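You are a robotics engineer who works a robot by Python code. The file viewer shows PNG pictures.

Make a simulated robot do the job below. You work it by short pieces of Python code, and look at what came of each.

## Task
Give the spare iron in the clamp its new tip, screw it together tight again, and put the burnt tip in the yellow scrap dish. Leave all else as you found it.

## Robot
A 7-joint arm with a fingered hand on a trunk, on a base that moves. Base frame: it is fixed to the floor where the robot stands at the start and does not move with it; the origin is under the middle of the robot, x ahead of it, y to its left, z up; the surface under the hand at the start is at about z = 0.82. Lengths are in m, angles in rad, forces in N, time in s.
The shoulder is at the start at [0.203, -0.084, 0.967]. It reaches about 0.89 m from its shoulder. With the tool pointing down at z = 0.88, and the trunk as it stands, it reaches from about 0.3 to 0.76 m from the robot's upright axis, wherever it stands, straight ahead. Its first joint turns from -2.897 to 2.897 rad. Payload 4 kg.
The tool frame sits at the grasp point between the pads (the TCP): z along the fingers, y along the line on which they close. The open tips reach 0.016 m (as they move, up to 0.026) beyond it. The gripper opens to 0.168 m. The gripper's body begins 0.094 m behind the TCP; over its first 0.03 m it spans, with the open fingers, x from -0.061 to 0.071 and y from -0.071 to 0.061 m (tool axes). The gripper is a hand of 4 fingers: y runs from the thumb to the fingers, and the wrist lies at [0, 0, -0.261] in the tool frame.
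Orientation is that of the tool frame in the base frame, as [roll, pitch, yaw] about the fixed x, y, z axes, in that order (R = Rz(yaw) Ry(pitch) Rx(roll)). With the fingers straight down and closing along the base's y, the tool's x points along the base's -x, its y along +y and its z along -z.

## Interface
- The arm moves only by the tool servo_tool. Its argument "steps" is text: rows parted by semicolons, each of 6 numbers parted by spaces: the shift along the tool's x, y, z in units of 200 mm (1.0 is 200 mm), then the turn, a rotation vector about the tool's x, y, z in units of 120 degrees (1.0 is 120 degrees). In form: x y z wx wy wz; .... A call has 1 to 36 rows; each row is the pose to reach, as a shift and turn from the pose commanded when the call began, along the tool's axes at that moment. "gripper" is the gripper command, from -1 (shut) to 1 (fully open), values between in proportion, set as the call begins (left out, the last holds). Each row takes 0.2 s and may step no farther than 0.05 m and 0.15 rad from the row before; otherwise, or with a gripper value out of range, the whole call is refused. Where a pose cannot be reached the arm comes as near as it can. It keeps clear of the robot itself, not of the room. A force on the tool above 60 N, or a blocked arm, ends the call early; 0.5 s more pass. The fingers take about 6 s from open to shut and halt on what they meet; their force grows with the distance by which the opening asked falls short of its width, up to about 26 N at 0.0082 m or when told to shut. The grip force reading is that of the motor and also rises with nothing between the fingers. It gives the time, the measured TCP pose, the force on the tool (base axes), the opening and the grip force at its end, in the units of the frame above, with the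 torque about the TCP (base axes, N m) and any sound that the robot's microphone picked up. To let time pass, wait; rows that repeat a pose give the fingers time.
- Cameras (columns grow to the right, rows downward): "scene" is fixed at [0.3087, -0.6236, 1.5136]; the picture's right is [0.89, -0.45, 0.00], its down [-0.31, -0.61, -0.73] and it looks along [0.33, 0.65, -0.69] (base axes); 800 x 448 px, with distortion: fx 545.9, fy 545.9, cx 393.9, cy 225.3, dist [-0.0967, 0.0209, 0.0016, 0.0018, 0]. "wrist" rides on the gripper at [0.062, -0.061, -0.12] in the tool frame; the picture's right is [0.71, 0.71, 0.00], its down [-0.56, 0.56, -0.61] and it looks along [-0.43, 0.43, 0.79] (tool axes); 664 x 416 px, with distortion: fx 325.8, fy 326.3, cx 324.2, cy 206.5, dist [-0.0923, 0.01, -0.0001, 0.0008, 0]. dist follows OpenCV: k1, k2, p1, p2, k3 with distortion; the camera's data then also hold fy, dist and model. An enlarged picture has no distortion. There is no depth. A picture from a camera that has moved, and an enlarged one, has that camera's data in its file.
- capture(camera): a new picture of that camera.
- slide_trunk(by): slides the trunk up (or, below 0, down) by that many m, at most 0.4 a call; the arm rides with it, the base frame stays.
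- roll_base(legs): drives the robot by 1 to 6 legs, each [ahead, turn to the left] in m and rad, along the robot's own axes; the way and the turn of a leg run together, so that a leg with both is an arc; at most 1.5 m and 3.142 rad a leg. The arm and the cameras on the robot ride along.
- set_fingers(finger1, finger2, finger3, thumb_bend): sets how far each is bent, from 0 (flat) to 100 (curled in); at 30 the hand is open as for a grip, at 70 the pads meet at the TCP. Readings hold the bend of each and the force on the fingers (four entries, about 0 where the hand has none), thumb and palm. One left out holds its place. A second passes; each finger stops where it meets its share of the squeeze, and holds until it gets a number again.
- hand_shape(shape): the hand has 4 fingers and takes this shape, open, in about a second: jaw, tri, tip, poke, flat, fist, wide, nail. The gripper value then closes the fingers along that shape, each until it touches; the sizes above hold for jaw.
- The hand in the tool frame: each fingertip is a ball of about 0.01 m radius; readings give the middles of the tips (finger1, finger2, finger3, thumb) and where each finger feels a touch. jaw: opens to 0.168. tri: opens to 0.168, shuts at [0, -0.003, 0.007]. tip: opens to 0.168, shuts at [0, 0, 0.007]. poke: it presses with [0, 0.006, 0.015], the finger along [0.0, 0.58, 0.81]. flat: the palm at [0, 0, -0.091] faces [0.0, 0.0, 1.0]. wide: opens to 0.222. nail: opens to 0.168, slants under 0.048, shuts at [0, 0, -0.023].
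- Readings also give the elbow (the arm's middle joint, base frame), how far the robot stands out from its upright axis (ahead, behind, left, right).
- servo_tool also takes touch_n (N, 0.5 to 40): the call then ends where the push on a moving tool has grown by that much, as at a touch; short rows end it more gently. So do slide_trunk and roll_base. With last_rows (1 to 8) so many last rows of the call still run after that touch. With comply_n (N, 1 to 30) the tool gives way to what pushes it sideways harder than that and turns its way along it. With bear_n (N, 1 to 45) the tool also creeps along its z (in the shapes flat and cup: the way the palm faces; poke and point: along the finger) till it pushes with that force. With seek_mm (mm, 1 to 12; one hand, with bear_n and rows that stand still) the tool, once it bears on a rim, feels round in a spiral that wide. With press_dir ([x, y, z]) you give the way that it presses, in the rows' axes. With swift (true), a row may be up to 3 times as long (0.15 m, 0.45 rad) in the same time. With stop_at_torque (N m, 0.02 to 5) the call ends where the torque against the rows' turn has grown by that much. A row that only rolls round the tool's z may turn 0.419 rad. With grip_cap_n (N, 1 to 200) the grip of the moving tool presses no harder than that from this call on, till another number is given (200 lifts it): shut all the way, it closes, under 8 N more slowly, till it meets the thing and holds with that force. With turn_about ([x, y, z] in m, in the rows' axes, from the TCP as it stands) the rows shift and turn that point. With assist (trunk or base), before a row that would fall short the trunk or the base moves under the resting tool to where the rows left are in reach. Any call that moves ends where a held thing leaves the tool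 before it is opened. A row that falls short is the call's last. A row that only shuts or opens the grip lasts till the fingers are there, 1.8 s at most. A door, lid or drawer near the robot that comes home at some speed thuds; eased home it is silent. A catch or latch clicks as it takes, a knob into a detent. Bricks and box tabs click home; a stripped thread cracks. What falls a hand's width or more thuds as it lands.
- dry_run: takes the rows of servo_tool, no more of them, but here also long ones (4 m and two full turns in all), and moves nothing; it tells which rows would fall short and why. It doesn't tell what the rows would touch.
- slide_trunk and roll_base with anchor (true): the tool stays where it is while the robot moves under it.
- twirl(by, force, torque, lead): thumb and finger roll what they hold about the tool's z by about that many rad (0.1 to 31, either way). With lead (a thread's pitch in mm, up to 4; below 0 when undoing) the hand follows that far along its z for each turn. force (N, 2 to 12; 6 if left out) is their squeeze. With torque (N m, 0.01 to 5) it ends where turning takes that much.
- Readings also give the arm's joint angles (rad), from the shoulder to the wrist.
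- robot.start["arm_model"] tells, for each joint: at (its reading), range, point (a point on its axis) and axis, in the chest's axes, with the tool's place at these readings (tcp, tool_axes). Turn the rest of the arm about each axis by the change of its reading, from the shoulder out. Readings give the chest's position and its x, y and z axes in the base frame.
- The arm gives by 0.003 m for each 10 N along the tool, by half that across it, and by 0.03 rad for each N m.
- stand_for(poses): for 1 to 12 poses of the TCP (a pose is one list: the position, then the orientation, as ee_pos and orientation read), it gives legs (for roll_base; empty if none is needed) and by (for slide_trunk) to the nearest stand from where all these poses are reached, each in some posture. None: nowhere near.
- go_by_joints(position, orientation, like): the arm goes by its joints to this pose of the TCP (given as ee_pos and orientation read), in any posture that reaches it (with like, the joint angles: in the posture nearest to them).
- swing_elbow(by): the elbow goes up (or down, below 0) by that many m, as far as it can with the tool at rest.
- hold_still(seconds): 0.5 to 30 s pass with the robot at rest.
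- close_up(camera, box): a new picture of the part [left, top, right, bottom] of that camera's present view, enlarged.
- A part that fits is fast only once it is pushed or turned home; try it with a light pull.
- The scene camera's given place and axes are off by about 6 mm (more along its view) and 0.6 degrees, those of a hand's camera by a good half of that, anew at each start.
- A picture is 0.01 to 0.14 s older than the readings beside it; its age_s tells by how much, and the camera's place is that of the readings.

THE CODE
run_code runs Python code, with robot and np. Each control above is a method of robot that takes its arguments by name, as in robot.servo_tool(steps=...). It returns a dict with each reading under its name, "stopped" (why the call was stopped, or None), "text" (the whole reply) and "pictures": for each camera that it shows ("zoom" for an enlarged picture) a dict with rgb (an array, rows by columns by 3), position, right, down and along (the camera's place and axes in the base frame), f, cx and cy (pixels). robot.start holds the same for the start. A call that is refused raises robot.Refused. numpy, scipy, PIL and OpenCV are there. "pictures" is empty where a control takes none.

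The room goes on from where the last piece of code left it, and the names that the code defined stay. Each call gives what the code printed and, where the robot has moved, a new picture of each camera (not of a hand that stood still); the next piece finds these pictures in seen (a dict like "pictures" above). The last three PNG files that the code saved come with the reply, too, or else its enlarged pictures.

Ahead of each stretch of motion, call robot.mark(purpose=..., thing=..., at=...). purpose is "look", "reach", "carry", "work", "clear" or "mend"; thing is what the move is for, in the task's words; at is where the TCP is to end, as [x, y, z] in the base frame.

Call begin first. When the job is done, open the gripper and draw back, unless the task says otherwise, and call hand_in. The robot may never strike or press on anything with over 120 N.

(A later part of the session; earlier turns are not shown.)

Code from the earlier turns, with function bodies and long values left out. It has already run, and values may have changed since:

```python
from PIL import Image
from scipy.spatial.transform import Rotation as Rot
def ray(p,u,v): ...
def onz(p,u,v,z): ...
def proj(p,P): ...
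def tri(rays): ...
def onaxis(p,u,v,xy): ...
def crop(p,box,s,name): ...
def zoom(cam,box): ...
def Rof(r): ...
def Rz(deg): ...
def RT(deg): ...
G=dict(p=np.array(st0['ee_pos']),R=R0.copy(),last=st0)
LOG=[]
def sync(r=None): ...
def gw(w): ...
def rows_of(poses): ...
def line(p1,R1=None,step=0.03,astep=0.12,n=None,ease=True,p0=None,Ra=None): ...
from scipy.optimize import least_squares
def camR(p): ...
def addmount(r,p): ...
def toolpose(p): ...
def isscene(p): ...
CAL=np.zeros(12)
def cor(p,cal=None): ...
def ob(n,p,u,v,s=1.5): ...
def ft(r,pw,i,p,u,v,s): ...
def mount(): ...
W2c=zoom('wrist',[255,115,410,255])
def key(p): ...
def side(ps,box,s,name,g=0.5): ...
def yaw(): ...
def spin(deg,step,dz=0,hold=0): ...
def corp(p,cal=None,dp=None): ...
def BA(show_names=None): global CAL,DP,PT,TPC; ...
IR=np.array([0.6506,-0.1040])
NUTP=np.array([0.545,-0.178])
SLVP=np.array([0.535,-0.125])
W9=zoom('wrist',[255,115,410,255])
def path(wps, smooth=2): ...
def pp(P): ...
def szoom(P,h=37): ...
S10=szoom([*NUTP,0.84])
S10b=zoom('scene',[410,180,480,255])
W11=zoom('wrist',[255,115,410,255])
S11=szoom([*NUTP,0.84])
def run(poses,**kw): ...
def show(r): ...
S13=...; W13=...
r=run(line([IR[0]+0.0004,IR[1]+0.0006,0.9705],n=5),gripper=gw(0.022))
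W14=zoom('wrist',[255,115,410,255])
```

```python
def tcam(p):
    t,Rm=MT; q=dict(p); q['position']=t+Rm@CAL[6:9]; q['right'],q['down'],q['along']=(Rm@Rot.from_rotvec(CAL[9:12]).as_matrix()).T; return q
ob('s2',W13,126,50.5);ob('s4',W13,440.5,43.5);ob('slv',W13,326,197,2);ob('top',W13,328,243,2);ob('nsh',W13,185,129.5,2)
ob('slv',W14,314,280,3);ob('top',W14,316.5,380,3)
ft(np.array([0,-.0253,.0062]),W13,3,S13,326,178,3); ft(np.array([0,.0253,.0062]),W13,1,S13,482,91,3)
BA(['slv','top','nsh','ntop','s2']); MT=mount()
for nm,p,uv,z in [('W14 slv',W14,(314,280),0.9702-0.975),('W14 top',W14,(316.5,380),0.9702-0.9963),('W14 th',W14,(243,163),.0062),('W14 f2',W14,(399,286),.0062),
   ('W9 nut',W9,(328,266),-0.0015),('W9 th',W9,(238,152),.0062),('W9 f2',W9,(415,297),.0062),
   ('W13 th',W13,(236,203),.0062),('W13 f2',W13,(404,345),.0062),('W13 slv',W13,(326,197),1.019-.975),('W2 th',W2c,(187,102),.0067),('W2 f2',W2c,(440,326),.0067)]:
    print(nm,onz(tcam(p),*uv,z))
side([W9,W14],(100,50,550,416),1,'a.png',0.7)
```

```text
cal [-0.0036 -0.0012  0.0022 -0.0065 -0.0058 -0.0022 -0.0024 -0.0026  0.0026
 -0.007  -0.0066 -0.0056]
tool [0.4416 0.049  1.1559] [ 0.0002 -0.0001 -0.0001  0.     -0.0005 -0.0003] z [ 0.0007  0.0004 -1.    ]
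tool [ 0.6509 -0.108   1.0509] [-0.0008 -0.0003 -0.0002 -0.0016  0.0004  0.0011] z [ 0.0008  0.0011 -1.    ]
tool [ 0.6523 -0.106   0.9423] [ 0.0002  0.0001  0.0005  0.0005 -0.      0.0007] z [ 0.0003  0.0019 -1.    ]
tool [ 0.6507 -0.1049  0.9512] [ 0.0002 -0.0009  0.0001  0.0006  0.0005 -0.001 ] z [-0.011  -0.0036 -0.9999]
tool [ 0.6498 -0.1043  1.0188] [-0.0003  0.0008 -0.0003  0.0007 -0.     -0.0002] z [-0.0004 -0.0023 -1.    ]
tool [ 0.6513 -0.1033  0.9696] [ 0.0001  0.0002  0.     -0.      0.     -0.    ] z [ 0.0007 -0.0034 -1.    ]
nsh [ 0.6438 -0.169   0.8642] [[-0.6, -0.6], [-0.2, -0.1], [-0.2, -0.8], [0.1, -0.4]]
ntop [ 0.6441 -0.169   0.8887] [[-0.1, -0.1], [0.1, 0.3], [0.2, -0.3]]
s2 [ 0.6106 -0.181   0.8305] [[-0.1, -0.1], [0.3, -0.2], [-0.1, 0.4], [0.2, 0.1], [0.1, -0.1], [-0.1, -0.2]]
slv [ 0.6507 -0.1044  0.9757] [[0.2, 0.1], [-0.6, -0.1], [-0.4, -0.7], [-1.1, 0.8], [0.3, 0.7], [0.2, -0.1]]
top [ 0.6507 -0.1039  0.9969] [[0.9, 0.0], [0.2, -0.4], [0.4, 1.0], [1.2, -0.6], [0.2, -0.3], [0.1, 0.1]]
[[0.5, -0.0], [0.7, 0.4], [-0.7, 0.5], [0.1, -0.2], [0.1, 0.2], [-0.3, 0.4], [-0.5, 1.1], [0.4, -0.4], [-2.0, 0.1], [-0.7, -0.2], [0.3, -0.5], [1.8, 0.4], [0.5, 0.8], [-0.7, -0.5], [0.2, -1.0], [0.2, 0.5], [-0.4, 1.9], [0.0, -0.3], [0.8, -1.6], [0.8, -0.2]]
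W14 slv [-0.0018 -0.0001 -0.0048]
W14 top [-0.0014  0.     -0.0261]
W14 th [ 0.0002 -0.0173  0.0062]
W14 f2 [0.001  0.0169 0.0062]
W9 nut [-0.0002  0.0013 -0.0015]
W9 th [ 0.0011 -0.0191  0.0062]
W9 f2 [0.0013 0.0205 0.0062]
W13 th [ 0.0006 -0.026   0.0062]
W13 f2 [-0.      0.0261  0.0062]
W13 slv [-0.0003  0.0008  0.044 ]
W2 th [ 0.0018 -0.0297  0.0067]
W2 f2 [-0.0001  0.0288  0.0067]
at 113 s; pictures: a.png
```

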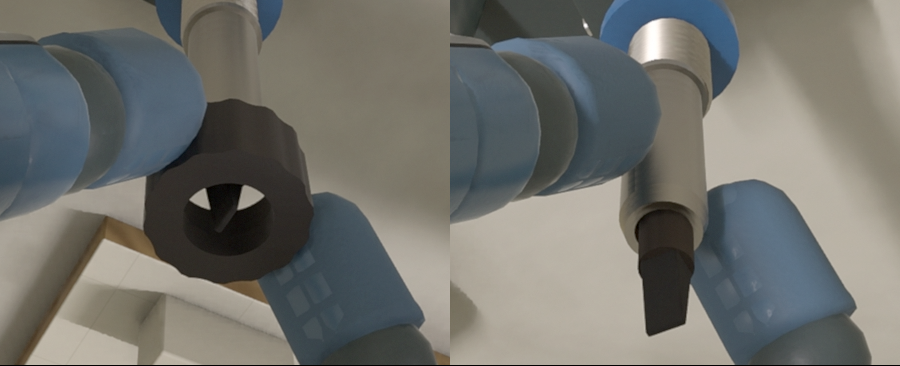

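```python
G['p']=np.array([0.6511,-0.1032,0.9700]); G['R']=Rot.from_rotvec([-0.0027,0,0]).as_matrix()@RT(-79); print(G['R'][:,2])
p=G['p']+[-0.0001,-0.0015,0]
r=run([(p,RT(-79))]*5,gripper=-1,grip_cap_n=6)
W15=zoom('wrist',[255,115,410,255]); addmount(r,W15); print(toolpose(W15)[0],toolpose(W15)[1][:,2])
S15=zoom('scene',[410,180,480,255])
```

```text
[ 0.     -0.0027 -1.    ]
{'stopped': None, 'clock': 114.5, 'ee_pos': [0.6514, -0.1056, 0.9696], 'orientation': [3.141, 0.002, 1.762], 'wrist_force': [-0.5, -0.7, 0.5], 'mean force': [-0.17, 0.18, 0.24], 'moment': [-0.05, -0.03, 0.0], 'width': 0.0089, 'grip_force': 5.7, 'finger forces': [0.1, 5.6, 0.0, 0.0, 6.0, 0.0], 'fingertips': [[0.1124, 0.0002, -0.0028], [-0.0003, 0.0131, 0.0072], [-0.1121, 0.0001, -0.0037], [0.0004, -0.0135, 0.0067]], 'touch': [None, [-0.0016, 0.0072, 0.0075], None, [0.0008, -0.0062, 0.0069]], 'joint angles': [0.164, 0.014, 0.456, 1.363, 0.01, 1.323, -0.377], "joints allow a turn about the tool's z of": [3.491, -2.793]}
[ 0.6518 -0.1055  0.9705] [ 0.0002 -0.0012 -1.    ]
at 115 s; pictures: scene, wrist, 083_zoom.png, 084_zoom.png
```

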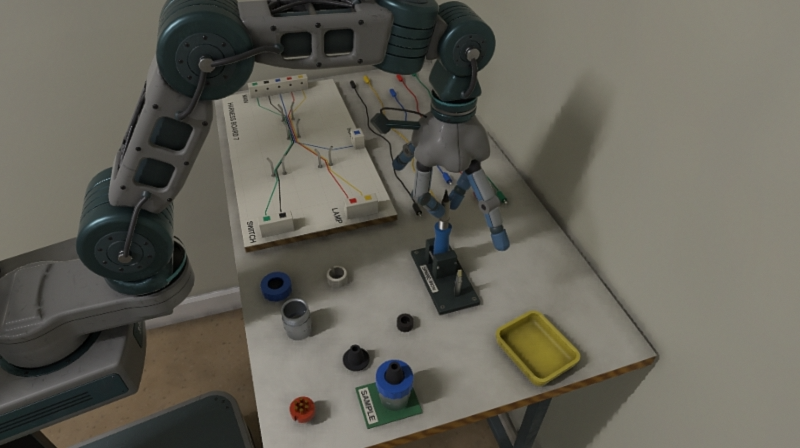

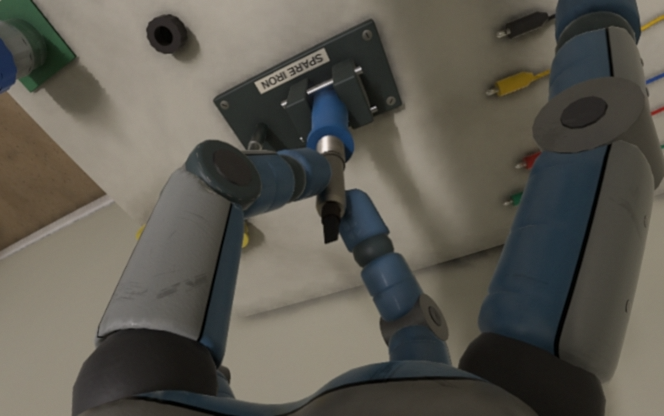

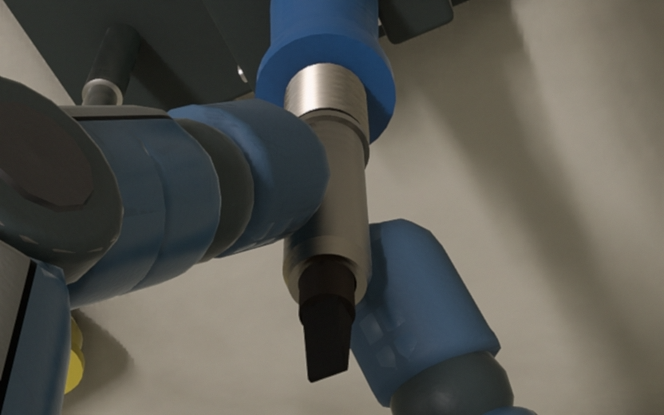

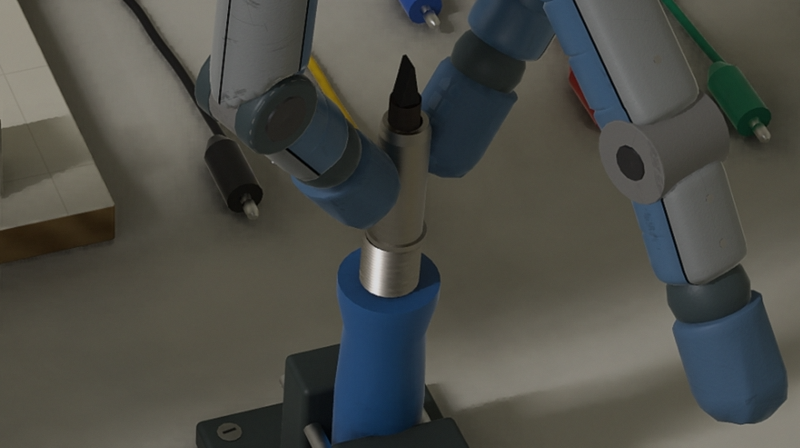

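```python
robot.mark(purpose="carry",thing="sleeve of the spare iron",at=[*SLVP,0.854])
p=G['p']+[-0.0009,0.0005,0.001]
r=run([(p,G['R'])]+line(p+[0,0,0.05],n=9,p0=p))
W16=zoom('wrist',[255,115,410,255]); addmount(r,W16); print(G['p'],toolpose(W16)[0],toolpose(W16)[1][:,2])
S16=zoom('scene',[410,160,480,235])
```

```text
{'stopped': None, 'clock': 116.9, 'ee_pos': [0.6486, -0.1053, 1.0203], 'orientation': [3.141, 0.002, 1.762], 'wrist_force': [-0.5, -0.2, -0.6], 'moment': [0.0, -0.02, -0.01], 'width': 0.0086, 'grip_force': 6.0, 'finger forces': [0.0, 5.8, 0.1, 0.0, 5.8, 0.1], 'fingertips': [[0.0965, 0.0004, 0.0049], [-0.0003, 0.0131, 0.0072], [-0.0972, 0.0, 0.0061], [-0.0001, -0.0136, 0.0057]], 'touch': [None, [-0.0005, 0.0073, 0.0071], None, [0.001, -0.0062, 0.0065]], 'joint angles': [0.166, 0.009, 0.443, 1.206, 0.031, 1.492, -0.394], "joints allow a turn about the tool's z of": [4.189, -3.491]}
[ 0.6501 -0.1042  1.021 ] [ 0.6506 -0.1049  1.0217] [ 0.0006 -0.0015 -1.    ]
at 117 s; pictures: scene, wrist, 087_zoom.png, 088_zoom.png
```

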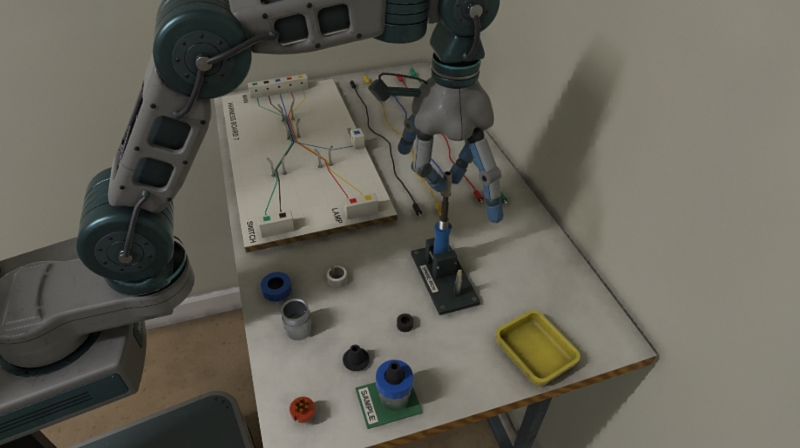

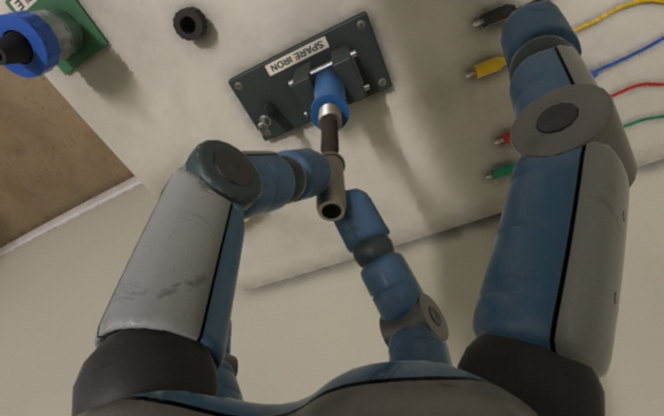

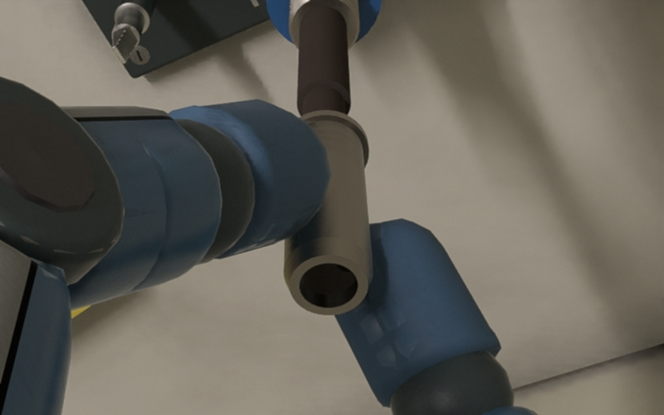

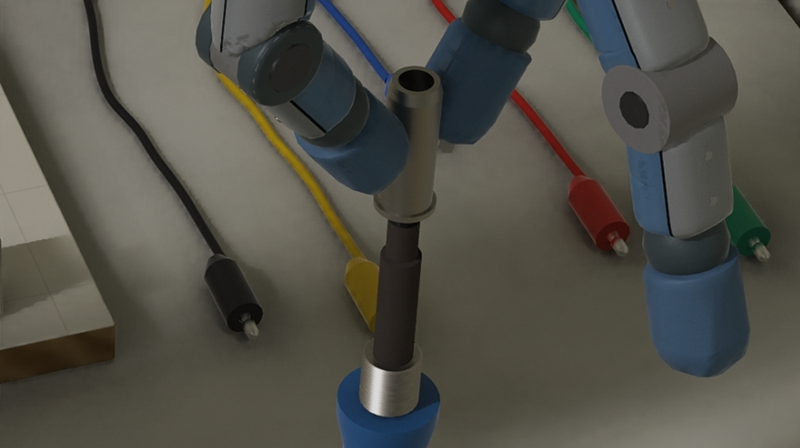

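```python
P=path([([*G['p'][:2],1.052],G['R'],3),([0.56,-0.12,1.045],RT(-83),5),([*SLVP,0.90],RT(-85),6),([*SLVP,0.861],RT(-85),4)])
r=run(P)
if not r['stopped']:
    r=run(line([*SLVP,0.850],step=0.0008,ease=False),touch_n=1.5)
W17=zoom('wrist',[255,115,410,255]); addmount(r,W17); print(G['p'],toolpose(W17)[0],toolpose(W17)[1][:,2])
S17=szoom([*SLVP,0.84]); S17b=zoom('scene',[410,180,480,255])
```

```text
{'stopped': None, 'clock': 121.2, 'ee_pos': [0.5346, -0.1269, 0.8603], 'orientation': [-3.14, -0.004, 1.657], 'wrist_force': [0.5, -0.4, 0.7], 'moment': [0.0, 0.01, -0.01], 'width': 0.0074, 'grip_force': 6.0, 'finger forces': [0.0, 5.9, 0.0, 0.0, 5.9, 0.0], 'fingertips': [[0.0965, 0.0004, 0.0049], [0.0003, 0.0124, 0.0076], [-0.0972, 0.0, 0.0061], [0.0001, -0.0139, 0.0073]], 'touch': [None, [-0.0012, 0.0065, 0.0066], None, [0.001, -0.0064, 0.0065]], 'joint angles': [0.213, 0.077, 0.23, 2.105, -0.005, 0.808, -0.372], "joints allow a turn about the tool's z of": [3.491, -2.793]}
{'stopped': "stopped in row 14: the force on the tool changed by as much as was asked; the commanded pose now lies on the row's line, as far along as the tool got", 'clock': 124.5, 'ee_pos': [0.5351, -0.1253, 0.8518], 'orientation': [-3.14, -0.004, 1.657], 'wrist_force': [-0.5, 0.2, 1.2], 'moment': [-0.01, -0.01, 0.01], 'width': 0.0081, 'grip_force': 6.2, 'finger forces': [0.0, 6.4, 0.0, 0.0, 6.2, 0.0], 'fingertips': [[0.0965, 0.0004, 0.0049], [-0.0002, 0.014, 0.0075], [-0.0972, 0.0, 0.0061], [0.0006, -0.0124, 0.0063]], 'touch': [None, [-0.0014, 0.0068, 0.0069], None, [0.0014, -0.006, 0.0065]], 'joint angles': [0.211, 0.077, 0.251, 2.115, -0.005, 0.778, -0.37], "joints allow a turn about the tool's z of": [3.491, -2.793], 'stopped in row 14': "the force on the tool changed by as much as was asked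; the commanded pose now lies on the row's line, as far along as the tool got"}
[ 0.535  -0.125   0.8518] [ 0.5349 -0.1253  0.8523] [-0.0011  0.005  -1.    ]
at 124 s; pictures: scene, wrist, 092_zoom.png, 093_zoom.png, 094_zoom.png
```

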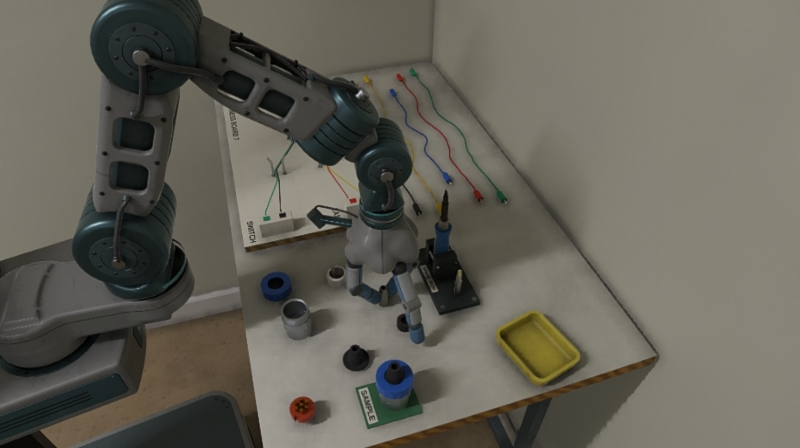

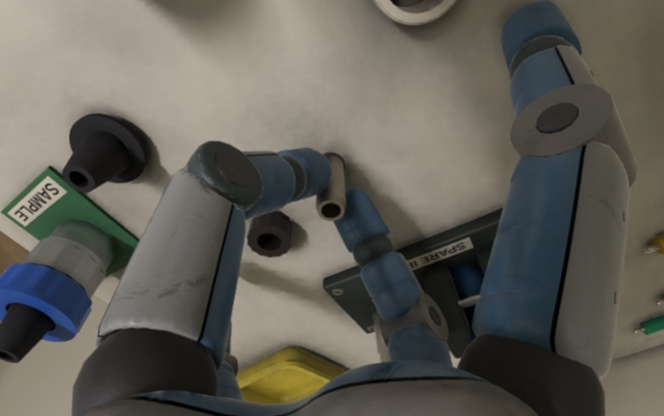

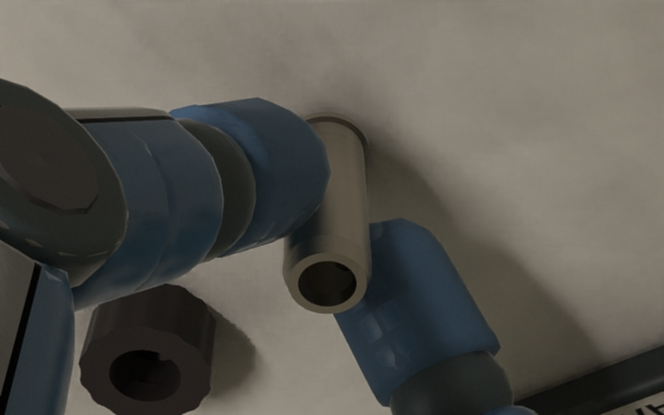

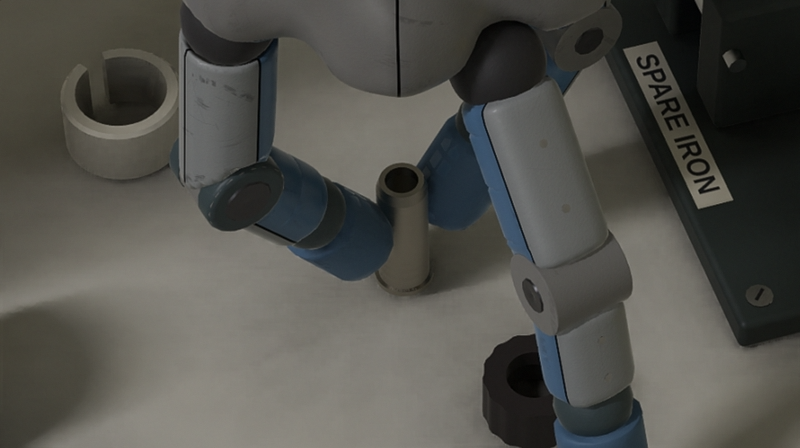

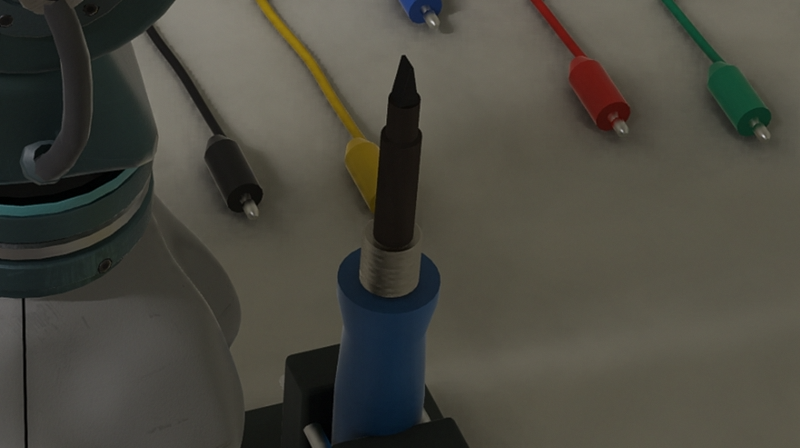

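```python
robot.mark(purpose="clear",thing="sleeve of the spare iron",at=[*SLVP,0.90])
r=run([(G['p']+[0,0,0.0003],G['R'])]*3,gripper=gw(0.028))
W18=zoom('wrist',[255,115,410,255]);S18=szoom([*SLVP,0.84]); SLV_CMD=G['p'].copy()
if r['width']>0.022:
    robot.mark(purpose="reach",thing="burnt tip",at=[*IR,0.9715])
    r=run(path([([*SLVP,0.90],RT(-85),4),([0.55,-0.12,1.03],RT(-83),5),([*IR,1.042],RT(-79),5),([0.6503,-0.1042,1.01],RT(-79),3),([0.6503,-0.1042,0.9715],RT(-79),4)]))
    W19=zoom('wrist',[255,115,410,255]); addmount(r,W19); print(toolpose(W19)[0],toolpose(W19)[1][:,2])
    S19=zoom('scene',[410,180,480,255]); S19b=szoom([*SLVP,0.84])
```

```text
{'stopped': None, 'clock': 126.0, 'ee_pos': [0.5344, -0.1259, 0.8517], 'orientation': [-3.14, -0.004, 1.657], 'wrist_force': [-0.1, 0.1, -0.9], 'mean force': [-0.03, 0.27, 0.21], 'moment': [0.04, 0.01, 0.0], 'width': 0.0273, 'grip_force': 0.1, 'finger forces': [0.0, 0.0, 0.0, 0.0, 0.1, 0.1], 'fingertips': [[0.1239, 0.0003, -0.0115], [-0.0001, 0.0243, 0.007], [-0.1234, 0.0008, -0.012], [0.0006, -0.0244, 0.0069]], 'joint angles': [0.211, 0.077, 0.25, 2.115, -0.005, 0.78, -0.37], "joints allow a turn about the tool's z of": [3.491, -2.793]}
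{'stopped': None, 'clock': 130.9, 'ee_pos': [0.6506, -0.1049, 0.9717], 'orientation': [-3.141, -0.001, 1.757], 'wrist_force': [-0.9, 0.1, 0.7], 'moment': [-0.01, -0.04, -0.01], 'width': 0.0273, 'grip_force': 0.1, 'finger forces': [0.0, 0.0, 0.0, 0.0, 0.0, 0.1], 'fingertips': [[0.1239, 0.0003, -0.0115], [-0.0001, 0.0243, 0.007], [-0.1234, 0.0008, -0.012], [0.0006, -0.0244, 0.0069]], 'joint angles': [0.164, 0.016, 0.456, 1.361, 0.0, 1.328, -0.365], "joints allow a turn about the tool's z of": [3.491, -2.793]}
[ 0.6506 -0.1054  0.97  ] [-0.0019  0.0001 -1.    ]
at 131 s; pictures: scene, wrist, 100_zoom.png, 101_zoom.png, 102_zoom.png
```

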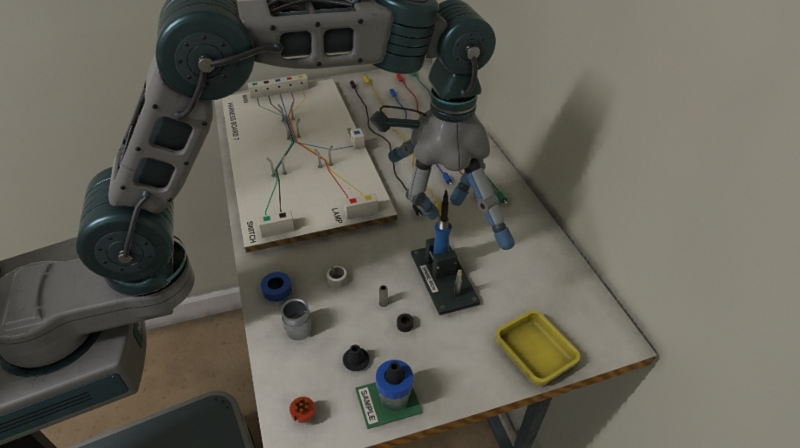

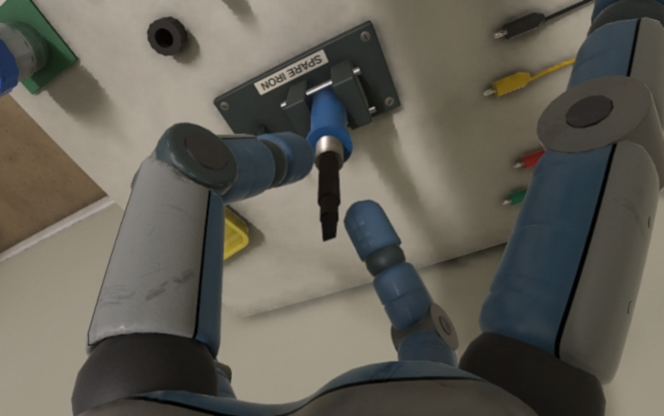

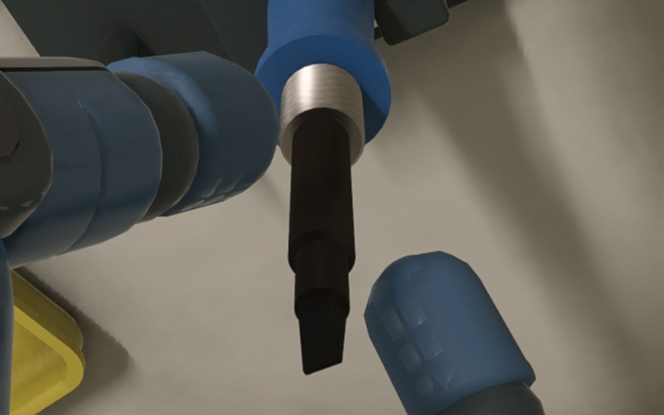

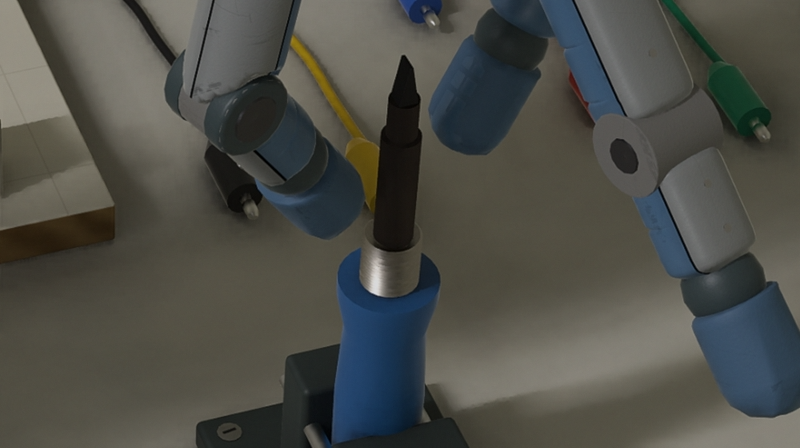

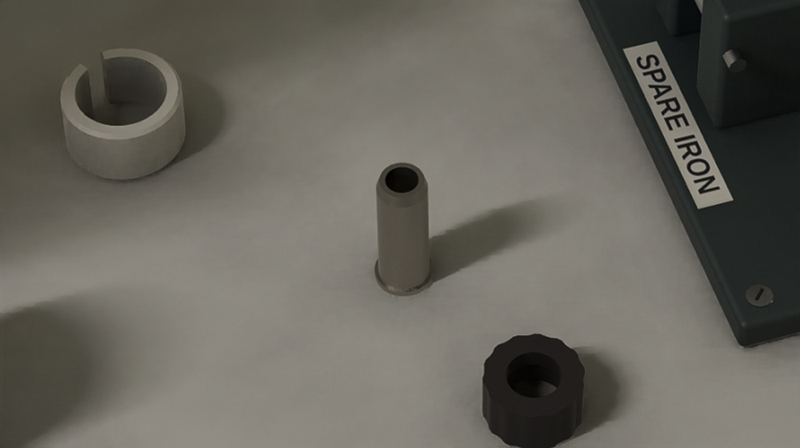

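```python
p=G['p']+[-0.0004,-0.0006,0]
r=run([(p,RT(-79))]*6,gripper=-1,grip_cap_n=7)
W20=zoom('wrist',[255,115,410,255]); addmount(r,W20); print(toolpose(W20)[0],toolpose(W20)[1][:,2])
S20=zoom('scene',[410,180,480,255]); TIP_CMD=G['p'].copy()
if r['finger forces'][1]>3 and r['finger forces'][4]>3:
    robot.mark(purpose="carry",thing="burnt tip",at=[0.695,-0.31,0.865])
    r=run(line(p+[0,0,0.048],n=10))
    W21=zoom('wrist',[255,85,410,255]); addmount(r,W21); print(G['p'],toolpose(W21)[0],toolpose(W21)[1][:,2])
    S21=zoom('scene',[410,160,480,235])
```

```text
{'stopped': None, 'clock': 133.6, 'ee_pos': [0.6494, -0.1047, 0.9702], 'orientation': [-3.141, -0.001, 1.757], 'wrist_force': [-1.2, 0.4, 0.3], 'mean force': [-0.57, 0.06, -0.04], 'moment': [0.01, 0.0, 0.0], 'width': 0.0042, 'grip_force': 6.1, 'finger forces': [0.1, 7.0, 0.0, 0.0, 7.5, 0.1], 'fingertips': [[0.0991, 0.0003, 0.0049], [0.0002, 0.0131, 0.0064], [-0.1006, -0.0004, 0.0041], [0.0007, -0.0111, 0.0076]], 'touch': [None, [-0.0002, 0.0058, 0.0067], None, [-0.0003, -0.0046, 0.0076]], 'joint angles': [0.164, 0.016, 0.454, 1.365, 0.0, 1.325, -0.367], "joints allow a turn about the tool's z of": [3.491, -2.793]}
[ 0.6504 -0.1058  0.9703] [-0.0012  0.0005 -1.    ]
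{'stopped': None, 'clock': 136.0, 'ee_pos': [0.6493, -0.1047, 1.0194], 'orientation': [-3.141, -0.001, 1.757], 'wrist_force': [-1.4, -0.7, 0.1], 'moment': [0.0, 0.02, 0.02], 'width': 0.0045, 'grip_force': 6.8, 'finger forces': [0.1, 7.3, 0.1, 0.0, 7.4, 0.0], 'fingertips': [[0.0972, 0.0003, 0.0056], [0.0002, 0.0131, 0.0064], [-0.0977, 0.0007, 0.0058], [0.0007, -0.0111, 0.0076]], 'touch': [None, [0.0005, 0.0059, 0.0071], None, [-0.0004, -0.0038, 0.0075]], 'joint angles': [0.168, 0.016, 0.443, 1.213, -0.002, 1.487, -0.367], "joints allow a turn about the tool's z of": [4.189, -3.491]}
[ 0.6499 -0.1048  1.0195] [ 0.6492 -0.1064  1.0181] [-0.0003  0.0011 -1.    ]
at 136 s; pictures: scene, wrist, 106_zoom.png, 108_zoom.png, 109_zoom.png
```

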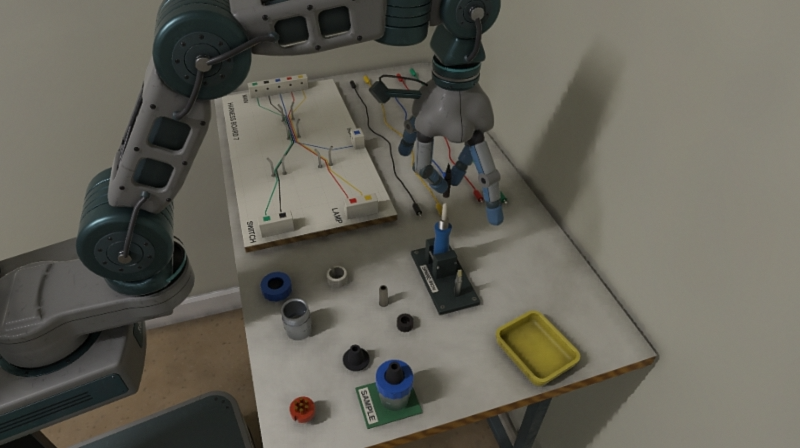

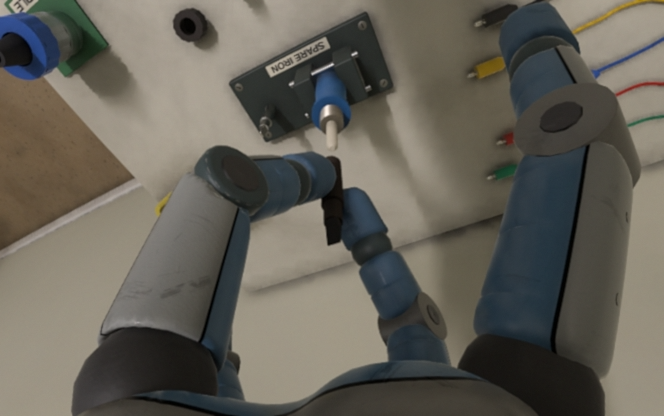

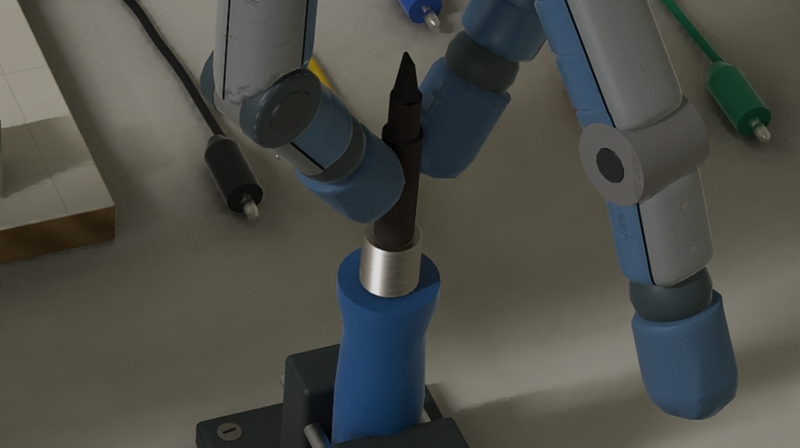

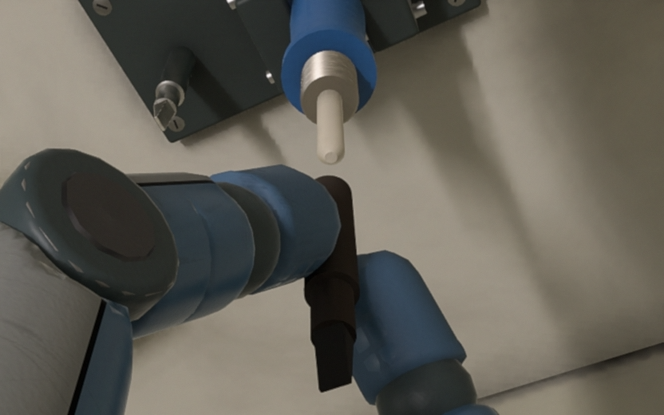

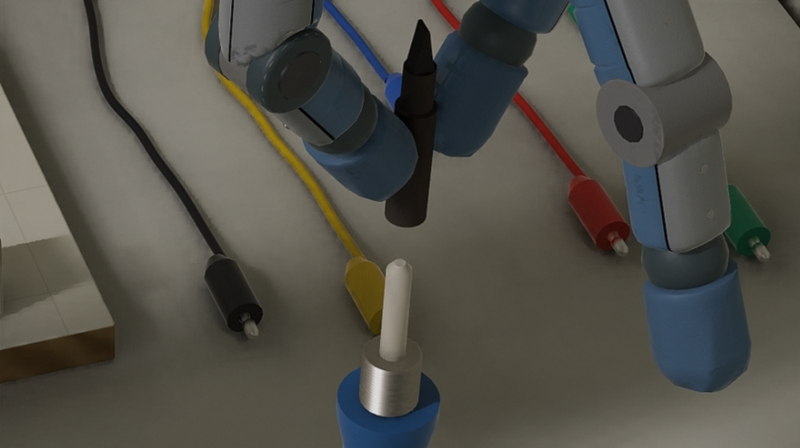

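```python
W21b=zoom('wrist',[245,95,365,170])
D=zoom('scene',[480,300,600,400])
crop(S21,(340,150,460,420),3,'a.png')
Image.fromarray(np.asarray(D['rgb']).astype(np.uint8)).save('b.png'); Image.fromarray(np.asarray(W21b['rgb']).astype(np.uint8)).save('c.png')
```

```text
at 136 s; pictures: a.png, b.png, c.png
```

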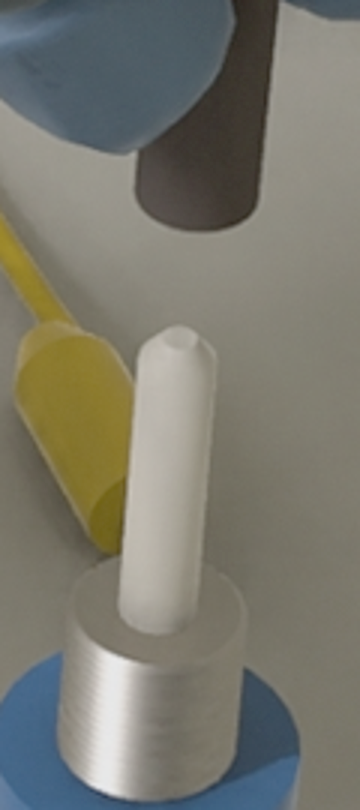

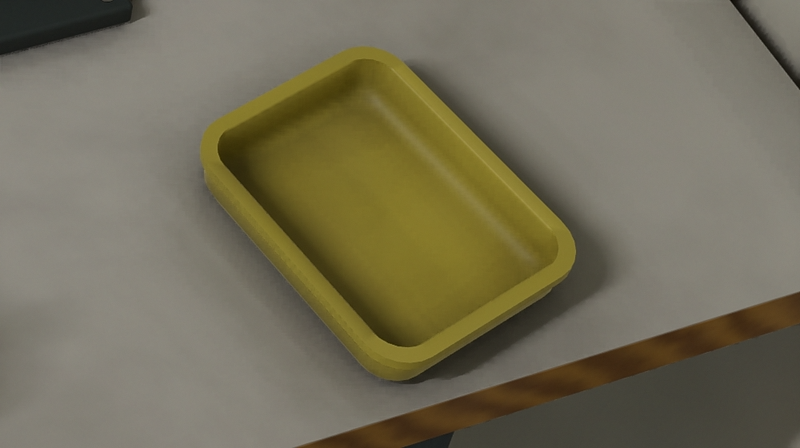

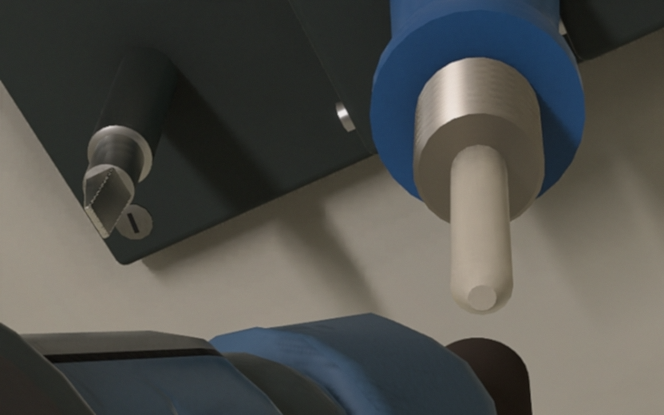

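```python
ob('ht',S21,340+181/3-.5,150+336/3-.5,1);ob('ht',W21b,481.5,297.5,1.5)
ob('s3',W21b,133.5,221);ob('ntop',W21b,96,221,2);ob('nsh',W21b,120,156,2);ob('s2',W21,102.5,6.5,1.5)
ob('th',S21,340+157.5/3-.5,150+607/3-.5,1.5);ob('th',W21b,479,173,2)
BA(['ht','th','slv','top','nsh','ntop']); MT=mount()
Dc=cor(D)
print([onz(Dc,u,v,.842) for u,v in [(372,47),(205,140),(397,362),(572,252)]])
print([onz(Dc,u,v,.822) for u,v in [(295,447),(799,292)]])
```

```text
cal [-0.0038 -0.0006  0.0019 -0.006  -0.0057 -0.0019 -0.0023 -0.003   0.0024
 -0.008  -0.0064 -0.0054]
tool [0.4413 0.0488 1.1558] [ 0.0002 -0.0001 -0.0001  0.0002 -0.0004 -0.0003] z [ 0.0006  0.0007 -1.    ]
tool [ 0.6505 -0.1079  1.0509] [-0.0009 -0.0004 -0.0002 -0.0016  0.0007  0.0011] z [ 0.0007  0.0009 -1.    ]
tool [ 0.652  -0.1059  0.9422] [0.0002 0.     0.0005 0.0004 0.     0.0006] z [ 0.0004  0.0017 -1.    ]
tool [ 0.6507 -0.105   0.9512] [ 0.0001 -0.0007  0.0002  0.0005  0.0003 -0.0013] z [-0.0109 -0.0035 -0.9999]
tool [ 0.6496 -0.1043  1.0187] [-0.0003  0.0006 -0.0003  0.0006  0.0001 -0.0002] z [-0.0004 -0.0025 -1.    ]
tool [ 0.651  -0.1032  0.9696] [ 0.0001  0.0001  0.     -0.      0.      0.    ] z [ 0.0008 -0.0035 -1.    ]
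tool [ 0.6494 -0.1062  1.0181] [ 0.0002  0.0003 -0.      0.     -0.0005  0.0003] z [ 0.0002  0.0011 -1.    ]
ht [ 0.6502 -0.1045  0.9697] [[-0.0, 0.0], [0.0, 0.0]]
nsh [ 0.6436 -0.1691  0.8642] [[-0.3, -0.9], [-0.4, 0.1], [-0.2, -1.0], [-0.1, -0.3], [0.1, -0.3]]
ntop [ 0.6438 -0.169   0.8883] [[-0.5, 0.3], [0.1, -0.0], [0.5, -0.1], [0.6, 0.6]]
slv [ 0.6506 -0.1043  0.9754] [[0.2, 0.1], [-0.5, -0.1], [-0.4, -0.7], [-1.1, 0.8], [0.3, 0.7], [0.2, -0.1]]
th [ 0.6503 -0.1046  0.9386] [[0.6, -0.3], [-0.1, -0.3]]
top [ 0.6505 -0.1039  0.9967] [[0.8, 0.0], [0.2, -0.4], [0.4, 1.0], [1.1, -0.6], [0.3, -0.4], [0.0, 0.1]]
[[0.6, 0.0], [0.7, 0.5], [-0.6, 0.5], [0.1, -0.1], [-0.0, 0.2], [-0.4, 0.3], [-0.6, 1.0], [0.3, -0.5], [-2.0, 0.1], [-0.7, -0.3], [0.3, -0.5], [1.7, 0.4], [0.4, 0.8], [-0.7, -0.5], [0.1, -1.1], [0.1, 0.5], [-0.5, 1.9], [-0.1, -0.3], [0.7, -1.7], [0.6, -0.3]]
[array([ 0.7282, -0.2593,  0.842 ]), array([ 0.6533, -0.2655,  0.842 ]), array([ 0.6592, -0.3624,  0.842 ]), array([ 0.735, -0.356,  0.842])]
[array([ 0.6226, -0.3642,  0.822 ]), array([ 0.8046, -0.394 ,  0.822 ])]
at 136 s; pictures: none, as the robot has not moved
```

```python
def Ry(deg): return Rot.from_euler('y',deg,degrees=True).as_matrix()
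def Rx(deg): return Rot.from_euler('x',deg,degrees=True).as_matrix()
RD=RT(-86)@Ry(20); print(RD[:,2],RD[:,0])
P=path([([0.688,-0.25,1.015],RT(-84)@Ry(8),6),([0.694,-0.300,0.92],RD,5),([0.694,-0.300,0.870],RD,5)])
print(robot.dry_run(steps=rows_of(P))['text'])
r=run(P)
D1=zoom('scene',[480,290,610,400])
```

```text
[-0.0239  0.3412 -0.9397] [-0.0655  0.9374  0.342 ]
would fall short: row 6, 7, 8, 9, 10, 11, 12, 13, 14, 15, 16, 17, 18 (row 6: the arm can't take that pose from this posture; short by 0.011 m and 0.017 rad; no clear posture reaches the last pose from here; it does with the base 0.1 m ahead and 0.0 to the left; it does with the tool turned by [-0.175, -0.192, -0.07] rad about the base axes; with assist the robot looks for a place from which the rows are in reach)
fingertips at the last pose, as now bent (base frame): [[0.687, -0.208, 0.899], [0.706, -0.298, 0.863], [0.699, -0.391, 0.832], [0.682, -0.299, 0.863]]
{'stopped': None, 'clock': 138.8, 'ee_pos': [0.6785, -0.218, 1.0148], 'orientation': [3.141, -0.114, 1.693], 'wrist_force': [0.1, 0.2, -1.1], 'moment': [0.02, -0.01, 0.02], 'width': 0.0033, 'grip_force': 6.7, 'finger forces': [0.0, 7.1, 0.0, 0.1, 7.0, 0.0], 'fingertips': [[0.0972, 0.0003, 0.0056], [0.0002, 0.0131, 0.0064], [-0.0977, 0.0007, 0.0058], [0.0007, -0.0111, 0.0076]], 'touch': [None, [0.0003, 0.0053, 0.0068], None, [0.0004, -0.0049, 0.0074]], 'joint angles': [0.379, -0.04, 1.031, 0.22, 0.278, 1.951, -0.721], 'out of reach, approached as far as the arm can': "row 6 (row 6: the arm can't take that pose from this posture; short by 0.009 m and 0.017 rad)", "joints allow a turn about the tool's z of": [3.665, -2.269]}
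at 139 s; pictures: scene, wrist, 115_zoom.png
```

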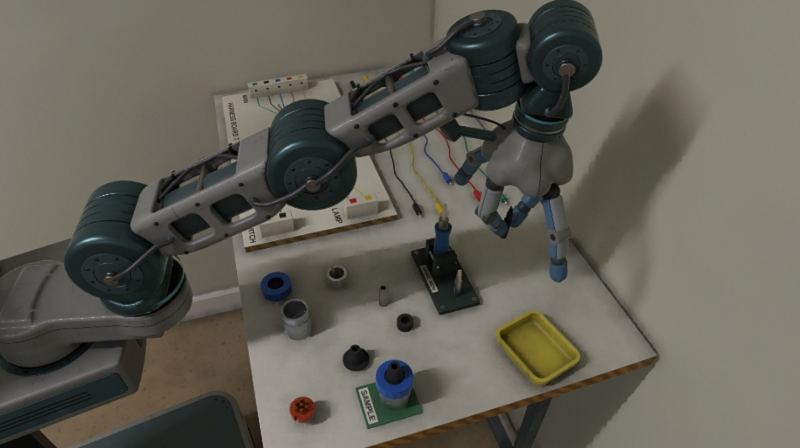

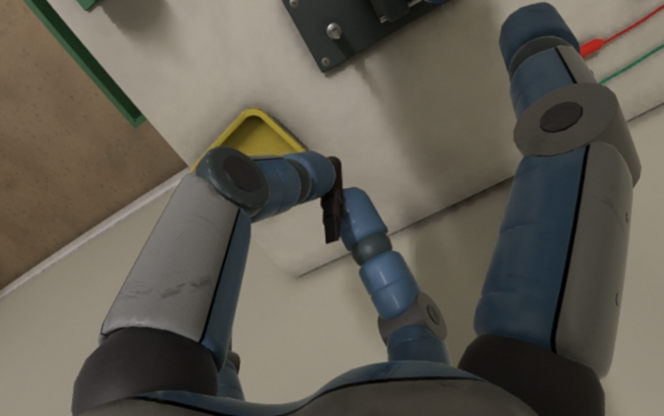

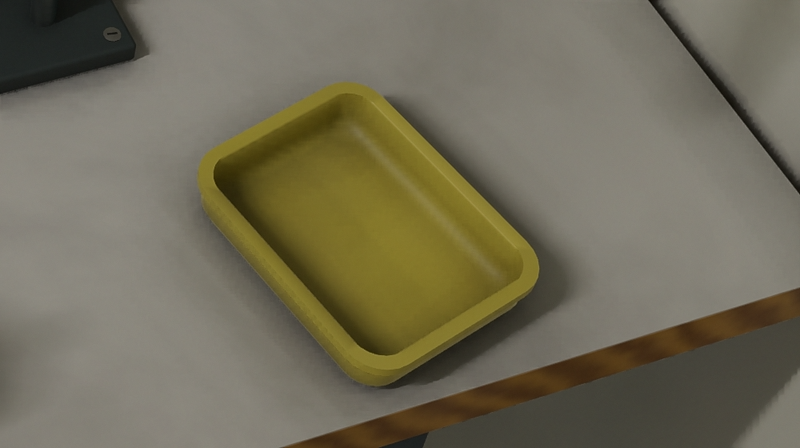

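```python
sync(r)
dr=robot.dry_run(steps='0 0 0 0 0 0'); print({k:v for k,v in dr.items() if k!='pictures'})
print([G['p']+G['R']@np.array(t) for t in r['fingertips']])
RD=RT(-86)@Ry(-18); print(RD[:,2],RD[:,0])
DP_=[0.692,-0.327,0.873]
P=path([([0.686,-0.29,0.97],RT(-85)@Ry(-10),5),([0.692,-0.327,0.915],RD,4),(DP_,RD,5)])
print(robot.dry_run(steps=rows_of(P))['text'])
```

```text
{'stopped': None, 'text': 'every row is in reach\nfingertips at the last pose, as now bent (base frame): [[0.666, -0.121, 1.021], [0.691, -0.214, 1.008], [0.69, -0.313, 1.0], [0.667, -0.217, 1.008]]', 'every row is in reach': '', 'fingertips at the last pose, as now bent (base frame)': [[0.666, -0.121, 1.021], [0.691, -0.214, 1.008], [0.69, -0.313, 1.0], [0.667, -0.217, 1.008]]}
[array([ 0.667 , -0.1215,  1.0203]), array([ 0.6914, -0.2155,  1.0085]), array([ 0.691 , -0.3136,  0.9979]), array([ 0.6673, -0.2178,  1.0073])]
[ 0.0216 -0.3083 -0.9511] [-0.0663  0.9487 -0.309 ]
would fall short: row 8, 9, 10, 11, 12, 13, 14, 15, 16 (row 8: joint 4 at its end (1 is at the shoulder); short by 0.009 m and 0.017 rad; another posture of the arm reaches the last pose; with assist the robot looks for a place from which the rows are in reach)
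fingertips at the last pose, as now bent (base frame): [[0.685, -0.236, 0.839], [0.705, -0.328, 0.868], [0.698, -0.421, 0.9], [0.681, -0.33, 0.868]]
at 139 s; pictures: scene, wrist
```

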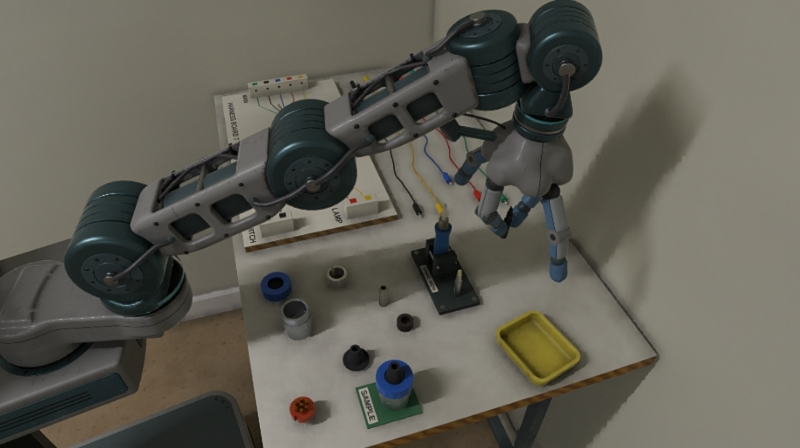

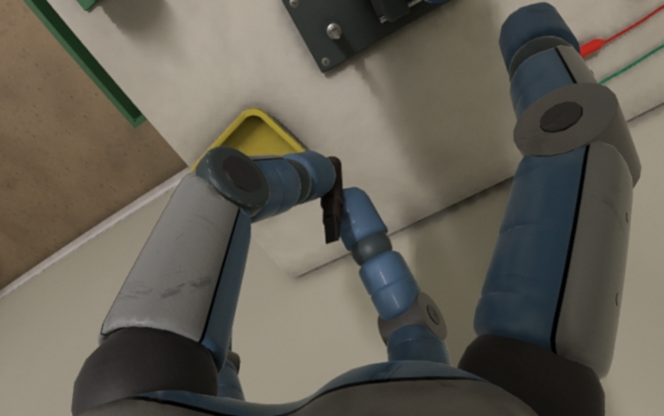

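```python
AM=robot.start['arm_model']; CH=np.array(r['chest position'])
def FK(q):
    T=np.eye(4); pts=[]
    for i in range(7):
        pt=np.array(AM['point'][i]); ax=np.array(AM['axis'][i]); ax/=np.linalg.norm(ax)
        pts.append((T@np.r_[pt,1])[:3]+CH)
        Rm=Rot.from_rotvec(ax*(q[i]-AM['at'][i])).as_matrix(); M=np.eye(4); M[:3,:3]=Rm; M[:3,3]=pt-Rm@pt; T=T@M
    return (T@np.r_[AM['tcp'],1])[:3]+CH, T[:3,:3]@np.array(AM['tool_axes']).T, pts
q=np.array(r['joint angles']); print(FK(q)[0],CH)
for q4 in np.arange(0.04,0.6,0.06):
    qq=q.copy();qq[3]=q4;pts=FK(qq)[2];print(round(q4,2),round(np.linalg.norm(pts[5]-pts[2]),4))
def IK(p,R,q0):
    f=lambda x:np.r_[(FK(x)[0]-p)*100,Rot.from_matrix(FK(x)[1]@R.T).as_rotvec()*30,(x-q0)*0.02]
    return least_squares(f,q0,bounds=np.array(AM['range']).T).x
pg=np.array([0.69,-0.32,0.94]); qg=IK(pg,RD,np.array([0.36,0,0.7,0.9,-0.2,1.5,-0.5])); print(qg,FK(qg)[0])
for s in np.linspace(0,1,9):
    p_,R_,pts=FK(q+(qg-q)*s); print(p_,R_[:,2],p_+R_[:,0]*0.097,pts[3])
print(IK(np.array(DP_),RD,qg))
for wp in ([0.675,-0.26,0.985],[0.66,-0.25,1.0]):
    P=path([(wp,RT(-85)@Ry(-14),4),([0.692,-0.327,0.915],RD,4),(DP_,RD,5)])
    print(robot.dry_run(steps=rows_of(P))['text'])
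```

```text
[ 0.6774 -0.2181  1.0154] [-0.0001  0.0003  1.0473]
0.04 0.5474
0.1 0.549
0.16 0.5501
0.22 0.5507
0.28 0.5508
0.34 0.5504
0.4 0.5495
0.46 0.5482
0.52 0.5463
0.58 0.5439
[ 0.2941 -0.0239  0.9454  0.7126  0.9546  1.2093 -1.2846] [ 0.6859 -0.3188  0.9377]
[ 0.6774 -0.2181  1.0154] [-0.0104  0.1116 -0.9937] [ 0.6657 -0.1224  1.0263] [ 0.4437 -0.1422  1.1513]
[ 0.6914 -0.2233  1.0039] [ 0.0318  0.0954 -0.9949] [ 0.6804 -0.1273  1.0127] [ 0.444  -0.1382  1.1539]
[ 0.7023 -0.2313  0.9923] [ 0.0662  0.0662 -0.9956] [ 0.6922 -0.135   0.998 ] [ 0.4442 -0.1342  1.1565]
[ 0.7096 -0.2418  0.9808] [ 0.091   0.0248 -0.9955] [ 0.7007 -0.1452  0.9824] [ 0.4443 -0.1302  1.1591]
[ 0.7131 -0.2545  0.9697] [ 0.1051 -0.0273 -0.9941] [ 0.7053 -0.1579  0.9662] [ 0.4444 -0.1262  1.1616]
[ 0.7126 -0.2691  0.9594] [ 0.1074 -0.0889 -0.9902] [ 0.7058 -0.1728  0.95  ] [ 0.4444 -0.1222  1.1642]
[ 0.7078 -0.285   0.9503] [ 0.0974 -0.1579 -0.9826] [ 0.7018 -0.1895  0.9343] [ 0.4443 -0.1183  1.1667]
[ 0.6989 -0.3017  0.9429] [ 0.075  -0.2326 -0.9697] [ 0.693  -0.2077  0.9198] [ 0.4441 -0.1143  1.1692]
[ 0.6859 -0.3188  0.9377] [ 0.0407 -0.3108 -0.9496] [ 0.6795 -0.2269  0.9074] [ 0.4439 -0.1103  1.1717]
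[ 0.268   0.056   0.9651  0.9057  0.6265  1.0624 -0.9755]
would fall short: row 8, 9, 10, 11, 12, 13, 14, 15 (row 8: joint 4 at its end (1 is at the shoulder); short by 0.019 m and 0.017 rad; another posture of the arm reaches the last pose; with assist the robot looks for a place from which the rows are in reach)
fingertips at the last pose, as now bent (base frame): [[0.685, -0.236, 0.839], [0.705, -0.328, 0.868], [0.698, -0.421, 0.9], [0.681, -0.33, 0.868]]
would fall short: row 8, 9, 10, 11, 12, 13, 14, 15 (row 8: joint 4 at its end (1 is at the shoulder); short by 0.007 m and 0.0 rad; another posture of the arm reaches the last pose; with assist the robot looks for a place from which the rows are in reach)
fingertips at the last pose, as now bent (base frame): [[0.685, -0.236, 0.839], [0.705, -0.328, 0.868], [0.698, -0.421, 0.9], [0.681, -0.33, 0.868]]
at 139 s; pictures: scene, wrist
```

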